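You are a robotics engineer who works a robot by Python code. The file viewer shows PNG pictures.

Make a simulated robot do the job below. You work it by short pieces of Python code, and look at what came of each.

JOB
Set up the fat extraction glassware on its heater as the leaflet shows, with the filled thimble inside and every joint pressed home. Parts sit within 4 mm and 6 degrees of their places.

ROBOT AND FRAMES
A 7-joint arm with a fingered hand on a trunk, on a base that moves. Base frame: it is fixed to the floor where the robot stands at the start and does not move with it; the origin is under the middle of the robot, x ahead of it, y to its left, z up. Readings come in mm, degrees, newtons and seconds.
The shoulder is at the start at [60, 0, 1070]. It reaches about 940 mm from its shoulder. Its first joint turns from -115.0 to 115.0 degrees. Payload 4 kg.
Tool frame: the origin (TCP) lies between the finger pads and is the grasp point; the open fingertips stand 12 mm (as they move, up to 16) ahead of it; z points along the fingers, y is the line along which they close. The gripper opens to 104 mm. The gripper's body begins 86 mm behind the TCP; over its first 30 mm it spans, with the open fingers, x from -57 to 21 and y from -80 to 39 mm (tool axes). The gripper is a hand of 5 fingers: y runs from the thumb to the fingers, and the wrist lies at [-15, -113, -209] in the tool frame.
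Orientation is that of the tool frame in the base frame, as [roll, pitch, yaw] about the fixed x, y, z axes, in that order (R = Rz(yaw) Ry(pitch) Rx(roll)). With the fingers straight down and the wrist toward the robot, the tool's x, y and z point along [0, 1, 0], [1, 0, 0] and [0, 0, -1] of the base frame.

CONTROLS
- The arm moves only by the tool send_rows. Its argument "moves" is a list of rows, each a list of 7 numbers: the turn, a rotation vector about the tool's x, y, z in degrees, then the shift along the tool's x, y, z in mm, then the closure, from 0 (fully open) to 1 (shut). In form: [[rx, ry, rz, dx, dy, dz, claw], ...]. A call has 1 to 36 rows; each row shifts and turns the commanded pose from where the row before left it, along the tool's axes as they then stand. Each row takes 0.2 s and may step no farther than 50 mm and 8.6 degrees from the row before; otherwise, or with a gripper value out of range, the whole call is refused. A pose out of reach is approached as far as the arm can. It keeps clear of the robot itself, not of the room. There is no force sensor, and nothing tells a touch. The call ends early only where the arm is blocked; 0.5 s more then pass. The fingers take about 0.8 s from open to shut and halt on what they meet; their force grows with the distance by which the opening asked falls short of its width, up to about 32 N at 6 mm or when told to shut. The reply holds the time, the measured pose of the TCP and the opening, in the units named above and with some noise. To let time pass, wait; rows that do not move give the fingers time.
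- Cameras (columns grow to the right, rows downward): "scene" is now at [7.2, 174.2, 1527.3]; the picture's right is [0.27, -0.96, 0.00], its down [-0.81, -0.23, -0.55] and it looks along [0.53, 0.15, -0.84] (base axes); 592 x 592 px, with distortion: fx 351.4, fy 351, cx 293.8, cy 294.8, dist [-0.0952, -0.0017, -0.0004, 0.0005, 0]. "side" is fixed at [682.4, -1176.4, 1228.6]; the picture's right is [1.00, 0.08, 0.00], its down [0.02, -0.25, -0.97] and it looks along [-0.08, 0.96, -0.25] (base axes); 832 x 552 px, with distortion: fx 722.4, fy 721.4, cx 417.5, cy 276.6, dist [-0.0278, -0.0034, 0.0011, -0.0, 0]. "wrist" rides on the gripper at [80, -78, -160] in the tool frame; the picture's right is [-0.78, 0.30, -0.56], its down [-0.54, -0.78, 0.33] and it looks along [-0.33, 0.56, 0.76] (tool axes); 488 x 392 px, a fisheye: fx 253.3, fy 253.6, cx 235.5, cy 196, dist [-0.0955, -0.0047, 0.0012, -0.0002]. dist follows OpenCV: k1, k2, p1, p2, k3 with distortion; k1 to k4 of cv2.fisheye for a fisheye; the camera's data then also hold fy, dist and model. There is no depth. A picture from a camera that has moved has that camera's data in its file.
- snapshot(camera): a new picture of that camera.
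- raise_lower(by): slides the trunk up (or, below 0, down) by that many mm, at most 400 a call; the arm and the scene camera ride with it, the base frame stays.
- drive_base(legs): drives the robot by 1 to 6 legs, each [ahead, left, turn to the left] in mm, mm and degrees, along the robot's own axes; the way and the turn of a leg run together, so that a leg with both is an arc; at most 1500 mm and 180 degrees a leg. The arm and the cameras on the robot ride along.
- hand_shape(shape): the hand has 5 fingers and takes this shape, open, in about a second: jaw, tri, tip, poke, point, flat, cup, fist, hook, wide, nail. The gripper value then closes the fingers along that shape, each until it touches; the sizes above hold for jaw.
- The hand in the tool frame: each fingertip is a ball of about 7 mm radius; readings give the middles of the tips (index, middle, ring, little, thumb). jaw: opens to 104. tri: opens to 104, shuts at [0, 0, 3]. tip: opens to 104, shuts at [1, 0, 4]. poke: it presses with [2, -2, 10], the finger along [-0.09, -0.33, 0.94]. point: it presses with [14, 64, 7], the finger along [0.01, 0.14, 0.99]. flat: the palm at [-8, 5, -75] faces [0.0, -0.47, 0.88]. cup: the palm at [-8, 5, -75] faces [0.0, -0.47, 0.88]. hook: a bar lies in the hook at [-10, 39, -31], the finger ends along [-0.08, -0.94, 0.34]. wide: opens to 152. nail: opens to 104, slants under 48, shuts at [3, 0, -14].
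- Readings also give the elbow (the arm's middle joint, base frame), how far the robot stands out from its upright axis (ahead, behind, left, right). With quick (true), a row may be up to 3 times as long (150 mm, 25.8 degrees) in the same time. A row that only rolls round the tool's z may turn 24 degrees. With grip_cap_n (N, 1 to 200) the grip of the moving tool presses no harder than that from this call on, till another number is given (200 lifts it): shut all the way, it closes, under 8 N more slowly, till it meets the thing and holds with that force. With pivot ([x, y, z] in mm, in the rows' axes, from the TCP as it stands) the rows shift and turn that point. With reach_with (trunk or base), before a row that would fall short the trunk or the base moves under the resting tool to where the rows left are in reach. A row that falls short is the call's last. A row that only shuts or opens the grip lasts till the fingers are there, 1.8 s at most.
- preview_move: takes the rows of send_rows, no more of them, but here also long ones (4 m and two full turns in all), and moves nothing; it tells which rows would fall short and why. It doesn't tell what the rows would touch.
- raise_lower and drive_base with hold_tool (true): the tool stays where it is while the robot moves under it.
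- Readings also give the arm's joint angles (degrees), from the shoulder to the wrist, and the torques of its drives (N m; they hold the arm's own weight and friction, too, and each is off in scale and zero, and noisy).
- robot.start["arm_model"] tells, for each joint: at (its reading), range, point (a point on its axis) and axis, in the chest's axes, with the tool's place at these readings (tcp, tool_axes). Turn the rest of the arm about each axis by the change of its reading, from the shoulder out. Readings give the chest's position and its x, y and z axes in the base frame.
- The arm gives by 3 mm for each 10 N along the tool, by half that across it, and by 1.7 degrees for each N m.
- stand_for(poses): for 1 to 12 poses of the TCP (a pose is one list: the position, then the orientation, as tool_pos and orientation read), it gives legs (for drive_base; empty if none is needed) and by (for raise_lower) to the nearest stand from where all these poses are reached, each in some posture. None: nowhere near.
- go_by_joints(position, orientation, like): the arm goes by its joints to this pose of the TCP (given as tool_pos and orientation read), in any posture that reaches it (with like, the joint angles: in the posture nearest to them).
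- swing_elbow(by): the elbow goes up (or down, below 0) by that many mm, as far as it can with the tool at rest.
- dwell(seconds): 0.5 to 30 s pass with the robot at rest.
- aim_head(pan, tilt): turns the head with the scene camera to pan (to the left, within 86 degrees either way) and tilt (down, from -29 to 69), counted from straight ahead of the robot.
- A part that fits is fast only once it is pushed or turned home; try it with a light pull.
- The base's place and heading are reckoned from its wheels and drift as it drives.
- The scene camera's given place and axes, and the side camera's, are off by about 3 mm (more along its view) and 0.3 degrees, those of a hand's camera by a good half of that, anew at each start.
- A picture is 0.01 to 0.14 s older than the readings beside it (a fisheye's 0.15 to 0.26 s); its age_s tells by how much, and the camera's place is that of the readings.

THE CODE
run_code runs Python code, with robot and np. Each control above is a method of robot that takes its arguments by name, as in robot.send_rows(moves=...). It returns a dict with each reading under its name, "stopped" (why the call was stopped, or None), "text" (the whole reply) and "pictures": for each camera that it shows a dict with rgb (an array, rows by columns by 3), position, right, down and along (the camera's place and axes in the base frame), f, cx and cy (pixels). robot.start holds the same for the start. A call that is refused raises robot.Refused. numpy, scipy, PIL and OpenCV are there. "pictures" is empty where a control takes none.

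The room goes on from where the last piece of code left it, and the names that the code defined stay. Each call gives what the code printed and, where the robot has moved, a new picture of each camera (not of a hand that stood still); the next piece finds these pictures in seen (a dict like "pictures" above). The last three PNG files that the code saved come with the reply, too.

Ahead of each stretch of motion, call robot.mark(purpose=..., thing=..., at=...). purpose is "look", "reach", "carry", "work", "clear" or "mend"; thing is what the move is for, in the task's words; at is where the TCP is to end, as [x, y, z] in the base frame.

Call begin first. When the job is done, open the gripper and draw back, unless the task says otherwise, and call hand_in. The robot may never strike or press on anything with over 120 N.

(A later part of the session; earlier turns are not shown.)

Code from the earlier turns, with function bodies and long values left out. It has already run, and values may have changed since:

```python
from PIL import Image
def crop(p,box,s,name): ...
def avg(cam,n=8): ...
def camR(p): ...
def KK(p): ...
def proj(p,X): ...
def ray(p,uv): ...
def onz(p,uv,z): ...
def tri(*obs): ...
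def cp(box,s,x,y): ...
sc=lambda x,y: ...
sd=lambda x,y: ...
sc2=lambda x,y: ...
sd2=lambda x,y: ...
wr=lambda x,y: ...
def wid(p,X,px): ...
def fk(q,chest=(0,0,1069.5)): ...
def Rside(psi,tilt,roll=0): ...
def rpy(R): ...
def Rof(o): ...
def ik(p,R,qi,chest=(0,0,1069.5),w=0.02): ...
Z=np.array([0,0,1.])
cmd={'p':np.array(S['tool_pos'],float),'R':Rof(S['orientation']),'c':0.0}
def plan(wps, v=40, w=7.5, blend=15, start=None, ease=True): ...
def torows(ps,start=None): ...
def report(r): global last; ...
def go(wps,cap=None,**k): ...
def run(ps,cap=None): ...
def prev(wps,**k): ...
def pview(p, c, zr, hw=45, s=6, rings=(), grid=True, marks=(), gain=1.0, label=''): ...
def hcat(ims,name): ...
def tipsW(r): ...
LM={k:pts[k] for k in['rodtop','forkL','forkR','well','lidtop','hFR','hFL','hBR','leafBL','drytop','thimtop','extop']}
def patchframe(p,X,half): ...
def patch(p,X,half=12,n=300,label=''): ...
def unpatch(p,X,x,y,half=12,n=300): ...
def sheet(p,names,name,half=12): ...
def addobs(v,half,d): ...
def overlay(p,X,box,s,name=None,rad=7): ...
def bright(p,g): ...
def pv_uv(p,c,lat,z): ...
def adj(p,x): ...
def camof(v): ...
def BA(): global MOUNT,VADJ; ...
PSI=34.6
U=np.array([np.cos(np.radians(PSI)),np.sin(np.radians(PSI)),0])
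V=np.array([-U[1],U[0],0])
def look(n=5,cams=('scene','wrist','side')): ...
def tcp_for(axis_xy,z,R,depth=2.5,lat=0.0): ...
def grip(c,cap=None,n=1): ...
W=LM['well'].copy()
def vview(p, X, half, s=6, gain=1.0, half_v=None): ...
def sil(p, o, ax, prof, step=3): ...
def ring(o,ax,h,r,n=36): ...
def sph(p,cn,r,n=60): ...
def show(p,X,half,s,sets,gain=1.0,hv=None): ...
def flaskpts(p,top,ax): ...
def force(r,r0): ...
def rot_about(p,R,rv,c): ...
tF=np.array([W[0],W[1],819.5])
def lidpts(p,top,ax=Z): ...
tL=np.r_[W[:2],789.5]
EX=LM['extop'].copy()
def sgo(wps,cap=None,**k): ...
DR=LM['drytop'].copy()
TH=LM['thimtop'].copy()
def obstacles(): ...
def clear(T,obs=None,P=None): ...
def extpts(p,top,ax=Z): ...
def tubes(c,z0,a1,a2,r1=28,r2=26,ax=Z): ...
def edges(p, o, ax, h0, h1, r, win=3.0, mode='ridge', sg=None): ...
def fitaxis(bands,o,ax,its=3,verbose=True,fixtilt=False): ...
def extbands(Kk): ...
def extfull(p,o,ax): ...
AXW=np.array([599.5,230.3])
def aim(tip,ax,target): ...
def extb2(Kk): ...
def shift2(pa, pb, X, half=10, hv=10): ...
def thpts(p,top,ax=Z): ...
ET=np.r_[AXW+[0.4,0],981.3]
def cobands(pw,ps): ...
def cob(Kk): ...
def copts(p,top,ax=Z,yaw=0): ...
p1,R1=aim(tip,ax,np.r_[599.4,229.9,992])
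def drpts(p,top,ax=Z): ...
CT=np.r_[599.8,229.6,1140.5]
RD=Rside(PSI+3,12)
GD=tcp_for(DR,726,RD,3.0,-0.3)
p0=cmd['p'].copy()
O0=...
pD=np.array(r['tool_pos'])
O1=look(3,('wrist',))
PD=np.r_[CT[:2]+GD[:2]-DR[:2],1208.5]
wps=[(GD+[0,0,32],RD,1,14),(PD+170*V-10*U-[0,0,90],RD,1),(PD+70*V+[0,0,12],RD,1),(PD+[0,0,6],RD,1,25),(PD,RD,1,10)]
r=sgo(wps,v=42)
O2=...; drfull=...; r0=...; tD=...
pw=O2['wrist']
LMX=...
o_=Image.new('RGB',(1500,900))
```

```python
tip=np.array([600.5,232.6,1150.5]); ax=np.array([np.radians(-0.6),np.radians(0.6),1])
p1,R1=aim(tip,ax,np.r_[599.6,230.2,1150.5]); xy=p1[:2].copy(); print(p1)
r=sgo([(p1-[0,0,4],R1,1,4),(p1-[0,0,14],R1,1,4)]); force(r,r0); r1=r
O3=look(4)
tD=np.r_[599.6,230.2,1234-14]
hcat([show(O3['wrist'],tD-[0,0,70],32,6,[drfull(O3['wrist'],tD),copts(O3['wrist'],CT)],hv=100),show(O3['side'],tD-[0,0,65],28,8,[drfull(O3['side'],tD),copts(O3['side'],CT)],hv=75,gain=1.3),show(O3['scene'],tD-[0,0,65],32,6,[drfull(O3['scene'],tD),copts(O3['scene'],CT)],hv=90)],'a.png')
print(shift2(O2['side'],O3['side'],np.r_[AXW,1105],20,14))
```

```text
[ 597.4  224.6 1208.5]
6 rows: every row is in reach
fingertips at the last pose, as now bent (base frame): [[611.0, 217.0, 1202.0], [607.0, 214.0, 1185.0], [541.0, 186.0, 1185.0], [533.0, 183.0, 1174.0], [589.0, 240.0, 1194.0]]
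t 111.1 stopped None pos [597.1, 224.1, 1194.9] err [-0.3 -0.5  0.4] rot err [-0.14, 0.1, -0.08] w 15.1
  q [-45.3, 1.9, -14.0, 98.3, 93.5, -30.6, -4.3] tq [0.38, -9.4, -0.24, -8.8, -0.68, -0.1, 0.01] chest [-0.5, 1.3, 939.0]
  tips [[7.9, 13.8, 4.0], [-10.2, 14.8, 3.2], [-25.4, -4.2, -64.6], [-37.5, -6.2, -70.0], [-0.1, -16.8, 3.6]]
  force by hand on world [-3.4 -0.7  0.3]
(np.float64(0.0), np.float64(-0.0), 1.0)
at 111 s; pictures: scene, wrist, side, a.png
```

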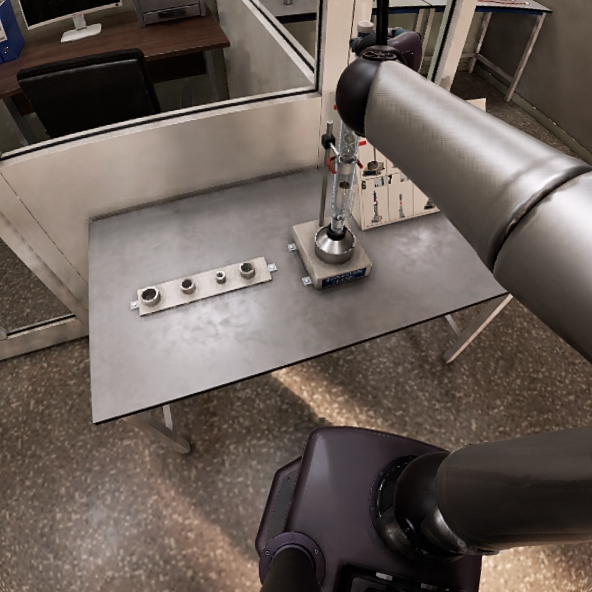

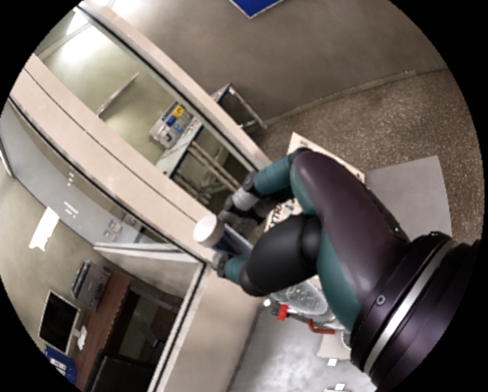

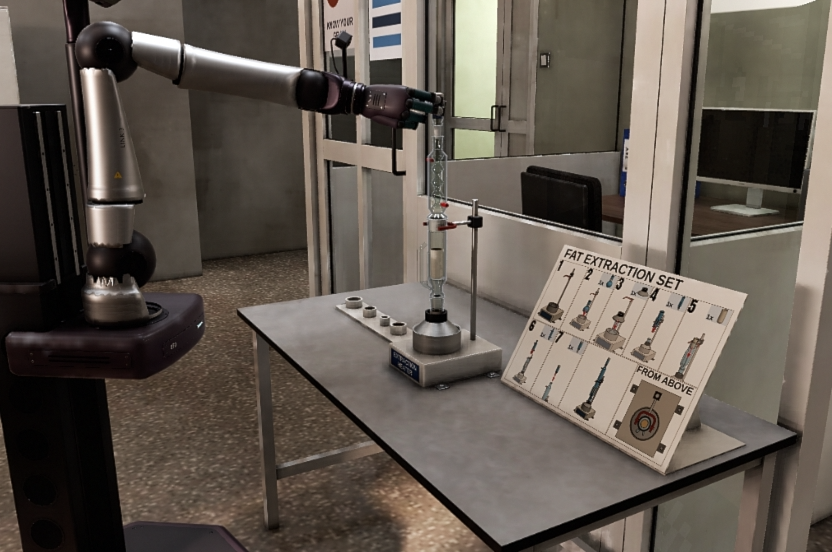

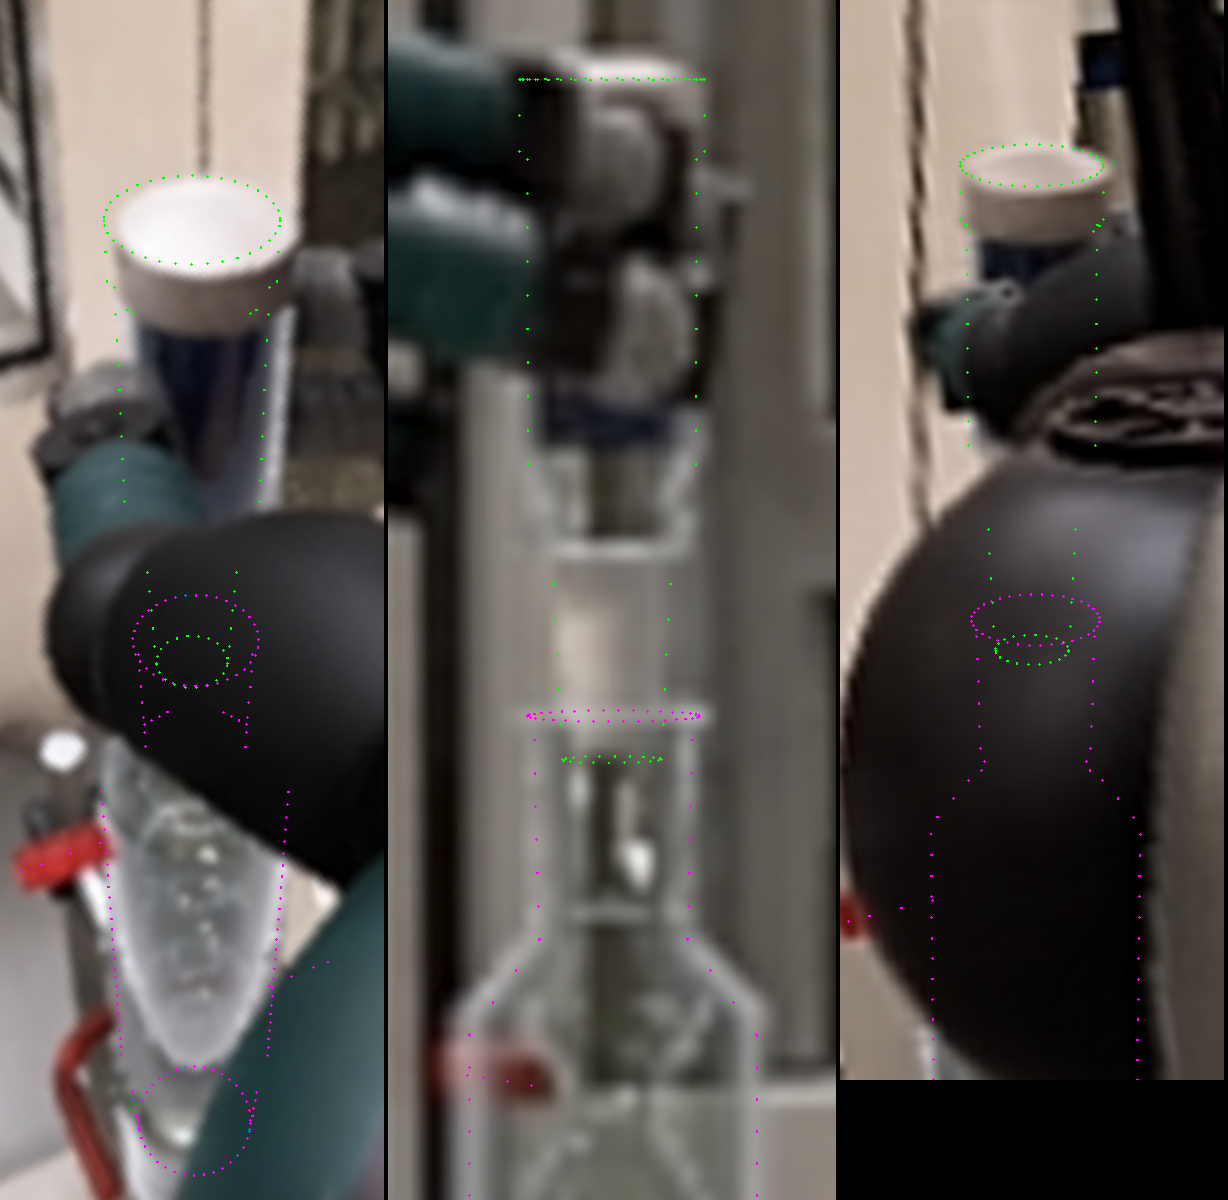

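```python
xy=xy+[0.2,1.4]
r=sgo([(np.r_[xy,1188],R1,1,6),(np.r_[xy,1179],R1,1,6)]); force(r,r1); r2=r
O4=look(2,('side',))
robot.mark(purpose='work',thing='drying tube',at=[xy[0],xy[1],1174.5])
r=go([(np.r_[xy,1166],R1,1,4)]); force(r,r2)
O5=look(4)
print(shift2(O4['side'],O5['side'],np.r_[AXW,1152],11,8),shift2(O2['side'],O5['side'],np.r_[AXW,1105],20,14))
hcat([show(Kk['side'],CT+[0,0,5],28,8,[ring(CT,Z,0,10.8)],hv=55,gain=1.3) for Kk in(O3,O4,O5)]+[show(O5['wrist'],CT+[0,0,10],32,6,[drfull(O5['wrist'],np.r_[CT[:2],1200]),copts(O5['wrist'],CT)],hv=90)],'a.png')
```

```text
5 rows: every row is in reach
fingertips at the last pose, as now bent (base frame): [[611.0, 219.0, 1187.0], [607.0, 216.0, 1169.0], [541.0, 188.0, 1169.0], [533.0, 184.0, 1159.0], [590.0, 242.0, 1178.0]]
t 112.6 stopped None pos [596.8, 226.7, 1179.6] err [-0.8  0.7  0.6] rot err [-0.14, 0.1, -0.08] w 14.2
  q [-45.2, 2.6, -13.9, 100.2, 89.3, -30.6, 0.9] tq [0.65, -8.7, -0.43, -8.65, -0.79, -0.2, 0.04] chest [-0.5, 1.3, 939.0]
  tips [[9.1, 13.5, 4.2], [-8.5, 14.5, 3.4], [-25.4, -4.2, -64.6], [-37.5, -6.2, -70.0], [-0.1, -16.8, 3.6]]
  force by hand on world [ 1.9  0.2 -0.5]
t 114.4 stopped None pos [597.4, 224.5, 1173.7] err [-0.2 -1.5  7.7] rot err [0.0, -0.41, 0.04] w 14.7
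  q [-45.1, 2.9, -13.9, 101.5, 85.9, -30.5, 4.8] tq [0.04, -1.76, 0.12, -0.81, 0.33, 0.21, -0.39] chest [-1.1, 1.0, 939.9]
  tips [[9.9, 13.4, 3.8], [-7.5, 12.9, 2.3], [-25.4, -4.2, -64.6], [-37.5, -6.2, -70.0], [2.3, -17.2, 2.9]]
  force by hand on world [ -2.6  -0.3 -13.6]
(np.float64(-1.25), np.float64(-2.5), 0.9) (np.float64(-0.5), np.float64(-0.0), 0.93)
at 114 s; pictures: scene, wrist, side, a.png
```

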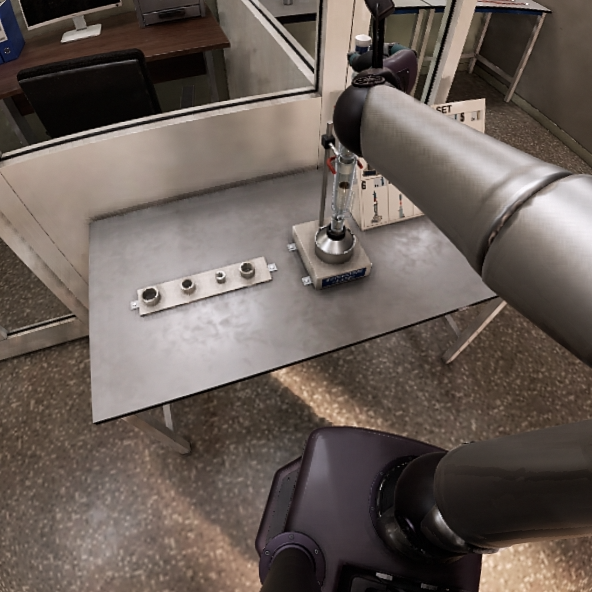

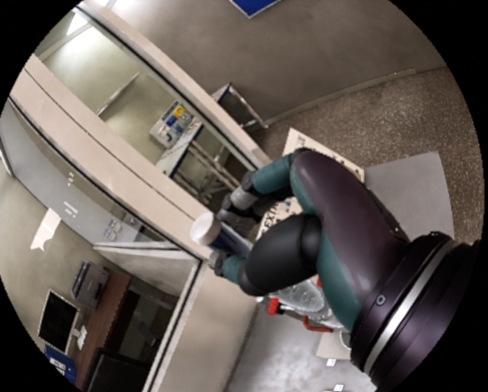

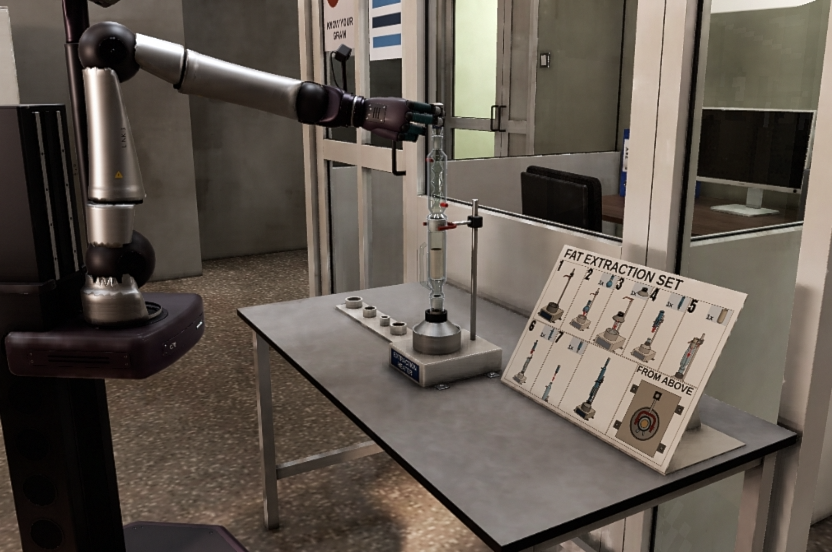

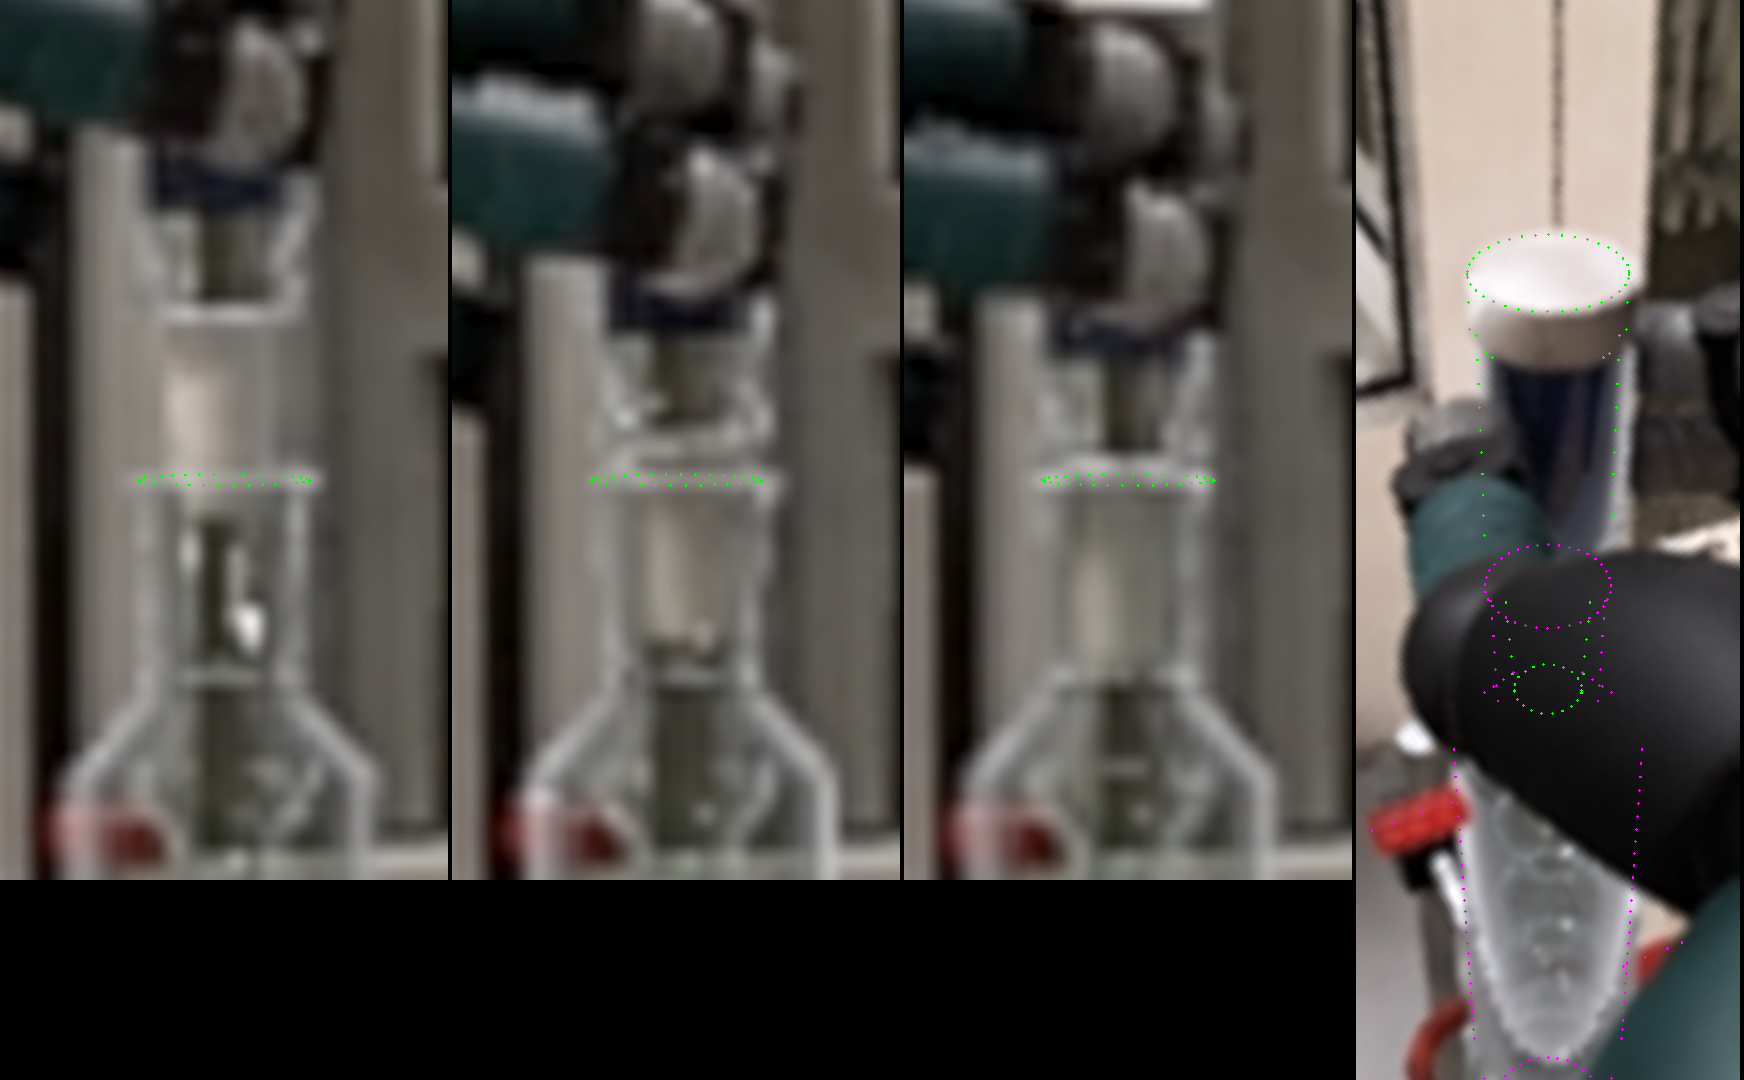

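```python
r=go([(np.r_[xy,1163.5],R1,1,4)]); force(r,r2)
O6=look(3,('side','wrist'))
r=go([(np.r_[xy,1178],R1,1,7)]); force(r,r2)
O7=look(3,('side','wrist'))
for z,hw,h in((1156,9,5),(1105,20,14),(1000,20,14),(826,16,8)): print(z,shift2(O5['side'],O6['side'],np.r_[AXW,z],hw,h),shift2(O6['side'],O7['side'],np.r_[AXW,z],hw,h))
hcat([show(Kk['side'],CT+[0,0,5],28,8,[ring(CT,Z,0,10.8)],hv=55,gain=1.3) for Kk in(O5,O6,O7)],'a.png')
```

```text
t 115.4 stopped None pos [597.0, 225.0, 1174.2] err [-0.6 -1.  10.7] rot err [-0.01, -0.54, 0.14] w 15.1
  q [-45.1, 2.9, -13.9, 101.7, 85.2, -30.7, 5.6] tq [0.78, 1.24, -0.24, 0.76, 0.66, 0.57, -0.49] chest [-1.3, 0.9, 939.9]
  tips [[8.9, 14.3, 3.9], [-8.7, 14.2, 3.5], [-25.4, -4.2, -64.6], [-37.5, -6.2, -70.0], [2.3, -17.2, 2.9]]
  force by hand on world [  2.5   0.8 -17.4]
t 116.7 stopped None pos [598.0, 228.6, 1177.4] err [ 0.4  2.6 -0.6] rot err [-0.11, 0.36, 0.0] w 15.3
  q [-45.0, 2.6, -13.6, 100.4, 89.3, -30.6, 1.0] tq [0.89, -11.67, -0.5, -11.01, -0.99, -0.22, 0.08] chest [1.9, 0.3, 940.0]
  tips [[8.5, 14.3, 4.2], [-8.7, 14.2, 3.5], [-25.4, -4.2, -64.6], [-37.5, -6.2, -70.0], [-0.2, -17.7, 1.8]]
  force by hand on world [-1.7 -0.7  4.5]
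1156 (np.float64(-0.25), np.float64(-0.0), 0.98) (np.float64(0.75), np.float64(2.25), 0.94)
1105 (np.float64(-0.5), np.float64(-0.0), 0.95) (np.float64(1.0), np.float64(1.5), 0.89)
1000 (np.float64(-0.5), np.float64(-0.0), 0.95) (np.float64(1.0), np.float64(1.5), 0.95)
826 (np.float64(0.0), np.float64(0.25), 0.97) (np.float64(0.0), np.float64(1.5), 0.96)
at 117 s; pictures: scene, wrist, side, a.png
```

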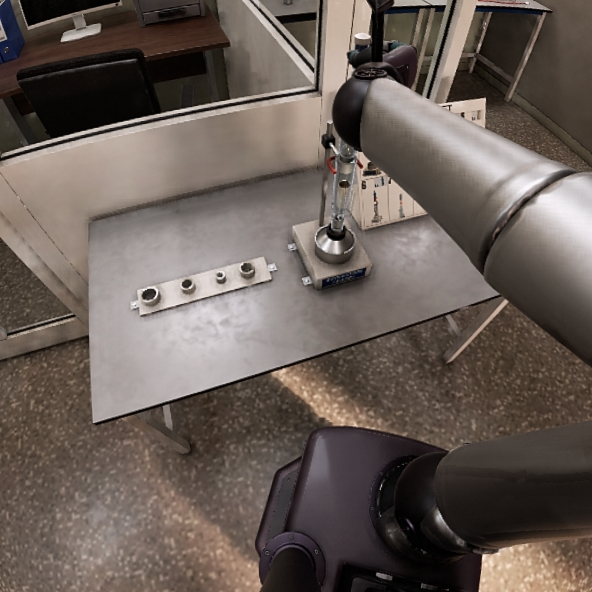

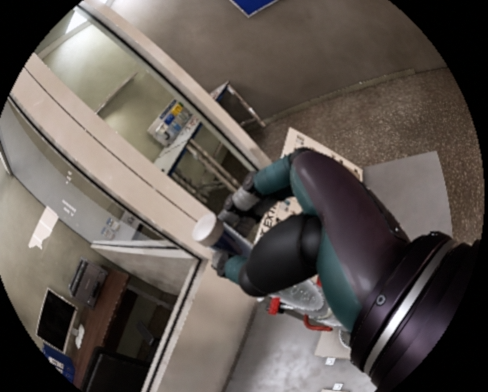

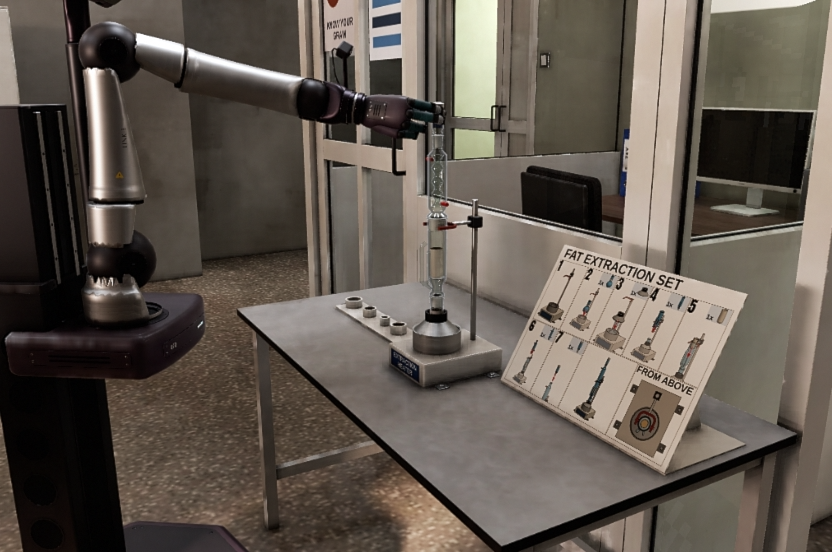

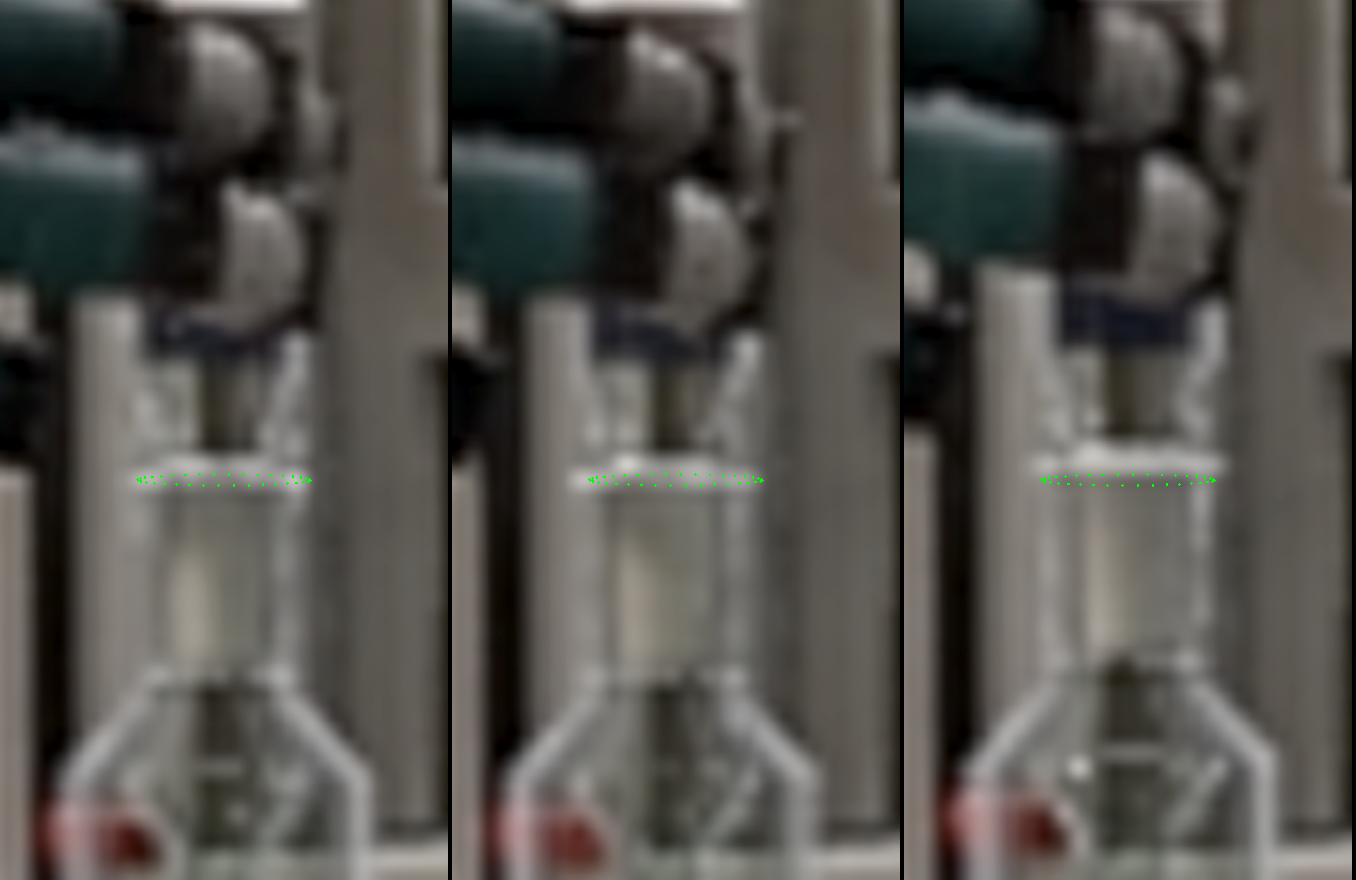

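```python
r=go([(np.r_[xy,1166],R1,1,5)]); force(r,r2)
pend=np.r_[xy,1174]-150*U+110*V-[0,0,60]
robot.mark(purpose='clear',thing='drying tube',at=pend.tolist())
r=run([(np.r_[xy,1170],R1,1),(np.r_[xy,1173],R1,1),(np.r_[xy,1173.5],R1,0.72),(np.r_[xy,1173.5],R1,0.5)])
p0=cmd['p'].copy()
r=sgo([(p0-70*U,R1,0.3,25),(pend,R1,0.0,35)])
Q=look(6)
DT=np.r_[CT[:2],1201]
def stack(p): return [np.vstack([drpts(p,DT),copts(p,CT)]),np.vstack([extpts(p,ET),tubes(ET,ET[2]-852.8,-22,22,31,32),ring(tF,Z,0,15),lidpts(p,tL)])]
hcat([show(Q['side'],np.r_[AXW,1085],50,4.5,stack(Q['side']),hv=135),show(Q['side'],np.r_[AXW,850],55,4.5,stack(Q['side']),hv=135),show(Q['scene'],np.r_[AXW,1085],50,4.5,stack(Q['scene']),hv=135),show(Q['scene'],np.r_[AXW,850],55,4.5,stack(Q['scene']),hv=135)],'a.png')
for z,hw,h in((1156,9,5),(1105,20,14),(1000,20,14),(826,16,8),(775,30,12)): print(z,shift2(O5['side'],Q['side'],np.r_[AXW,z],hw,h))
```

```text
t 118.0 stopped None pos [595.8, 226.0, 1175.7] err [-1.8  0.   9.7] rot err [0.07, -0.48, -0.07] w 15.2
  q [-44.9, 2.9, -13.6, 101.4, 85.9, -30.6, 4.8] tq [0.17, -1.43, 0.02, -1.36, 0.26, 0.14, -0.37] chest [0.0, 0.5, 939.8]
  tips [[8.3, 13.8, 4.3], [-8.7, 14.2, 3.5], [-25.4, -4.2, -64.6], [-37.5, -6.2, -70.0], [1.2, -17.1, 2.1]]
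  force by hand on world [ -0.3   0.3 -13.1]
t 120.3 stopped None pos [598.1, 226.3, 1173.2] err [ 0.5  0.3 -0.3] rot err [-0.22, 0.29, 0.01] w 52.1
  q [-44.8, 2.9, -13.5, 101.0, 87.6, -30.5, 2.9] tq [0.57, -9.1, -0.4, -8.61, -0.69, -0.23, -0.01] chest [0.8, 1.7, 938.9]
  tips [[8.2, 32.7, 3.9], [-8.8, 33.1, 4.2], [-24.6, -6.8, -55.5], [-36.2, -7.7, -63.1], [0.5, -34.7, 3.5]]
10 rows: every row is in reach
fingertips at the last pose, as now bent (base frame): [[437.0, 209.0, 1122.0], [433.0, 207.0, 1104.0], [360.0, 201.0, 1102.0], [352.0, 197.0, 1092.0], [393.0, 261.0, 1114.0]]
t 123.5 stopped None pos [410.8, 232.3, 1115.2] err [-0.8  1.   1.2] rot err [-0.16, 0.09, 0.02] w 103.8
  q [-57.0, -16.4, 1.3, 128.1, 88.6, -56.7, 12.5] tq [1.01, -1.82, -0.29, -8.16, -1.09, -0.33, 0.03] chest [1.3, 1.6, 940.7]
  tips [[8.8, 59.3, 3.0], [-8.6, 58.4, 4.0], [-24.6, -6.8, -55.5], [-36.2, -7.7, -63.1], [-0.6, -59.8, 1.9]]
1156 (np.float64(0.5), np.float64(-3.0), 0.66)
1105 (np.float64(1.0), np.float64(-0.0), 0.92)
1000 (np.float64(1.0), np.float64(0.25), 0.91)
826 (np.float64(0.5), np.float64(0.25), 0.96)
775 (np.float64(0.0), np.float64(-0.0), 0.99)
at 123 s; pictures: scene, wrist, side, a.png
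```

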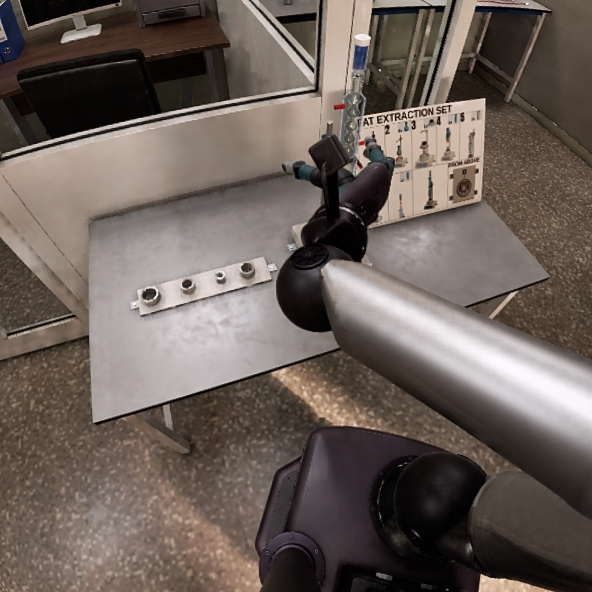

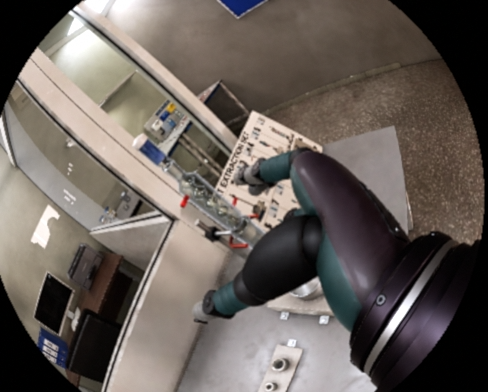

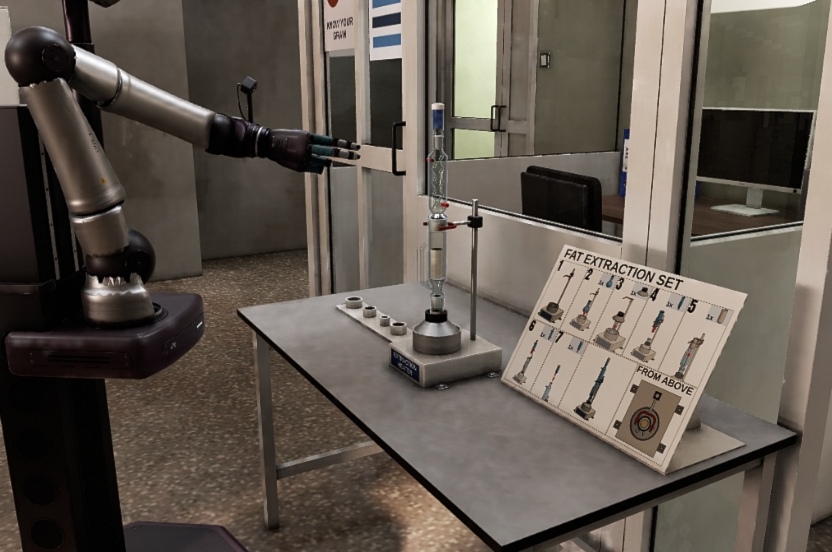

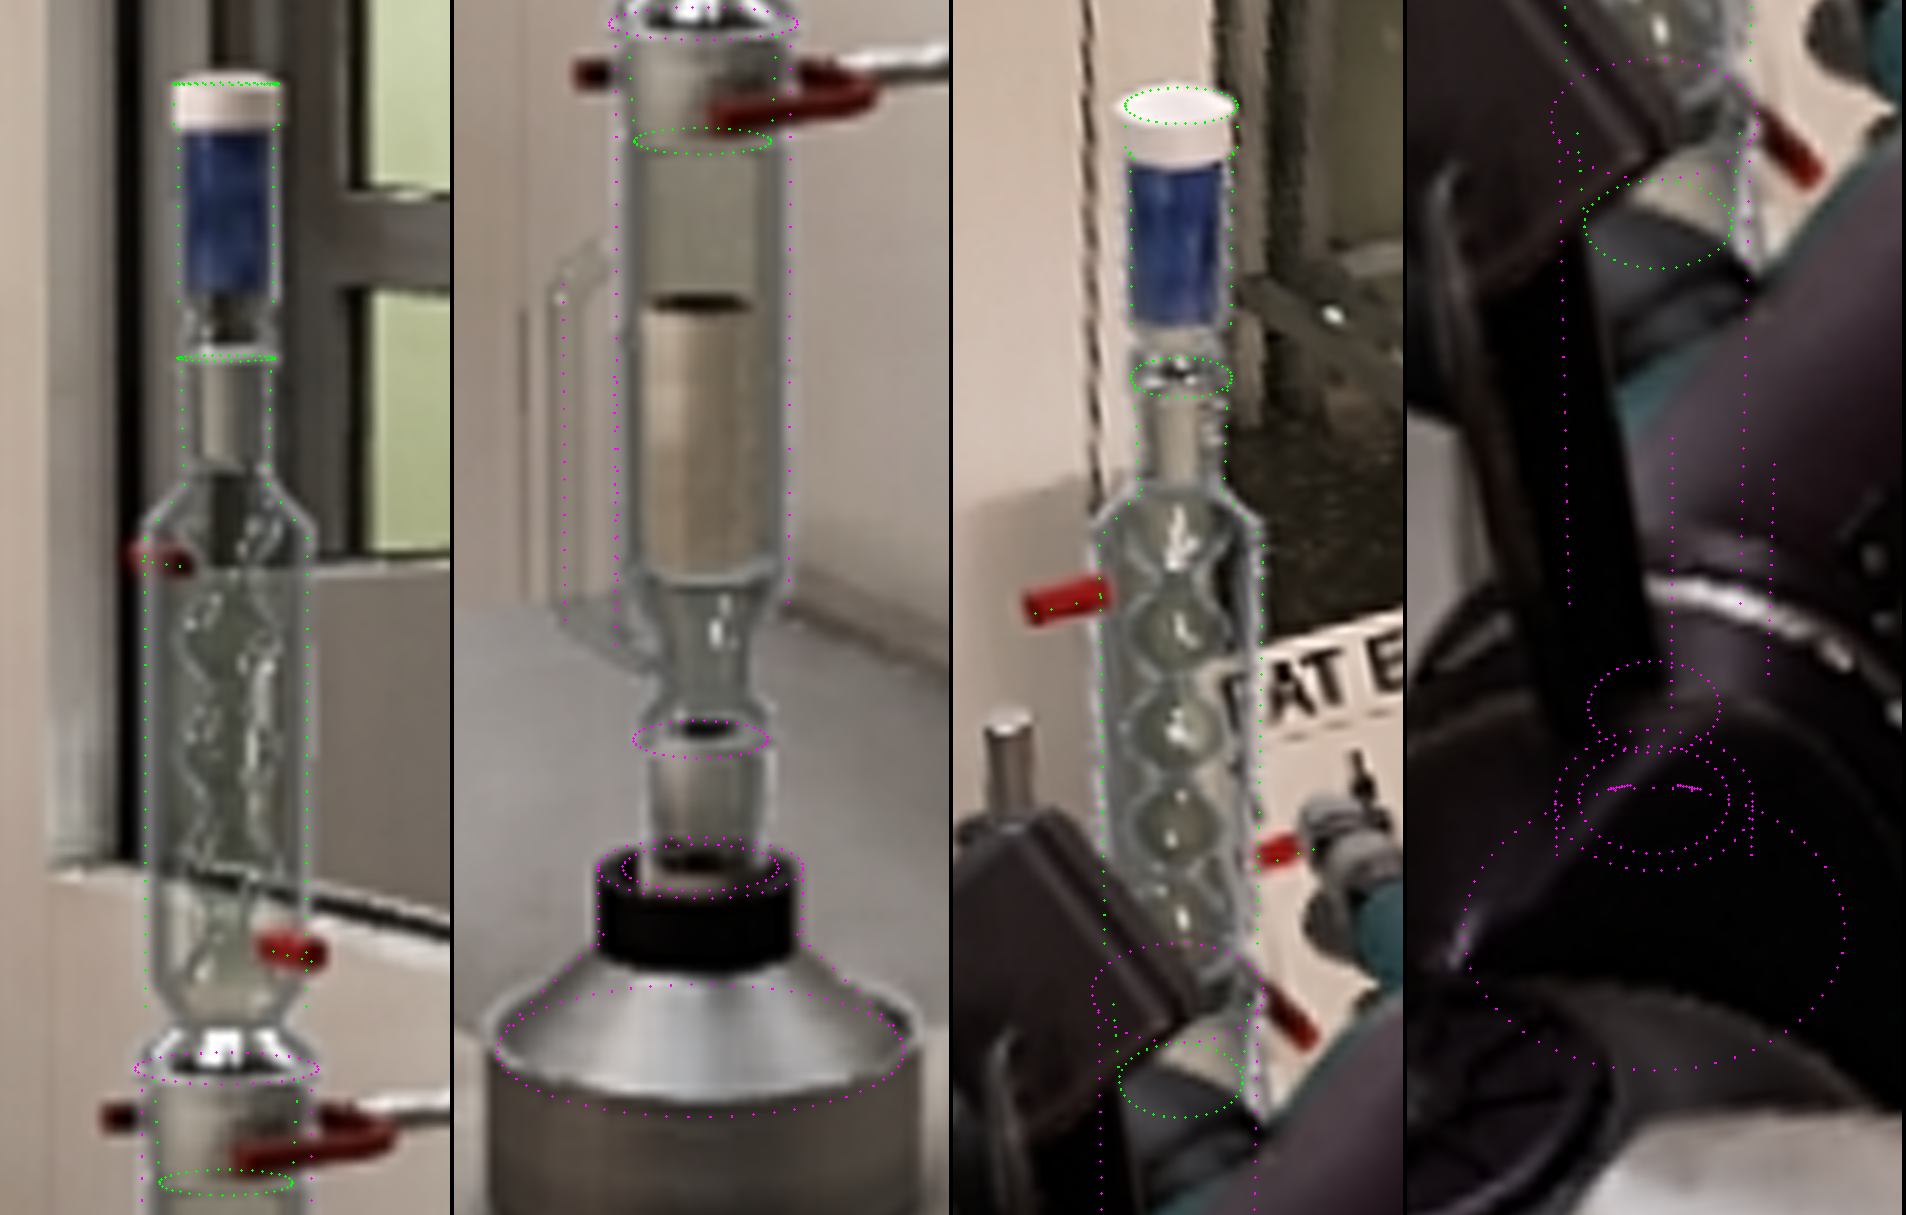

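Request:
hand_in()

```text
Handed in.
```

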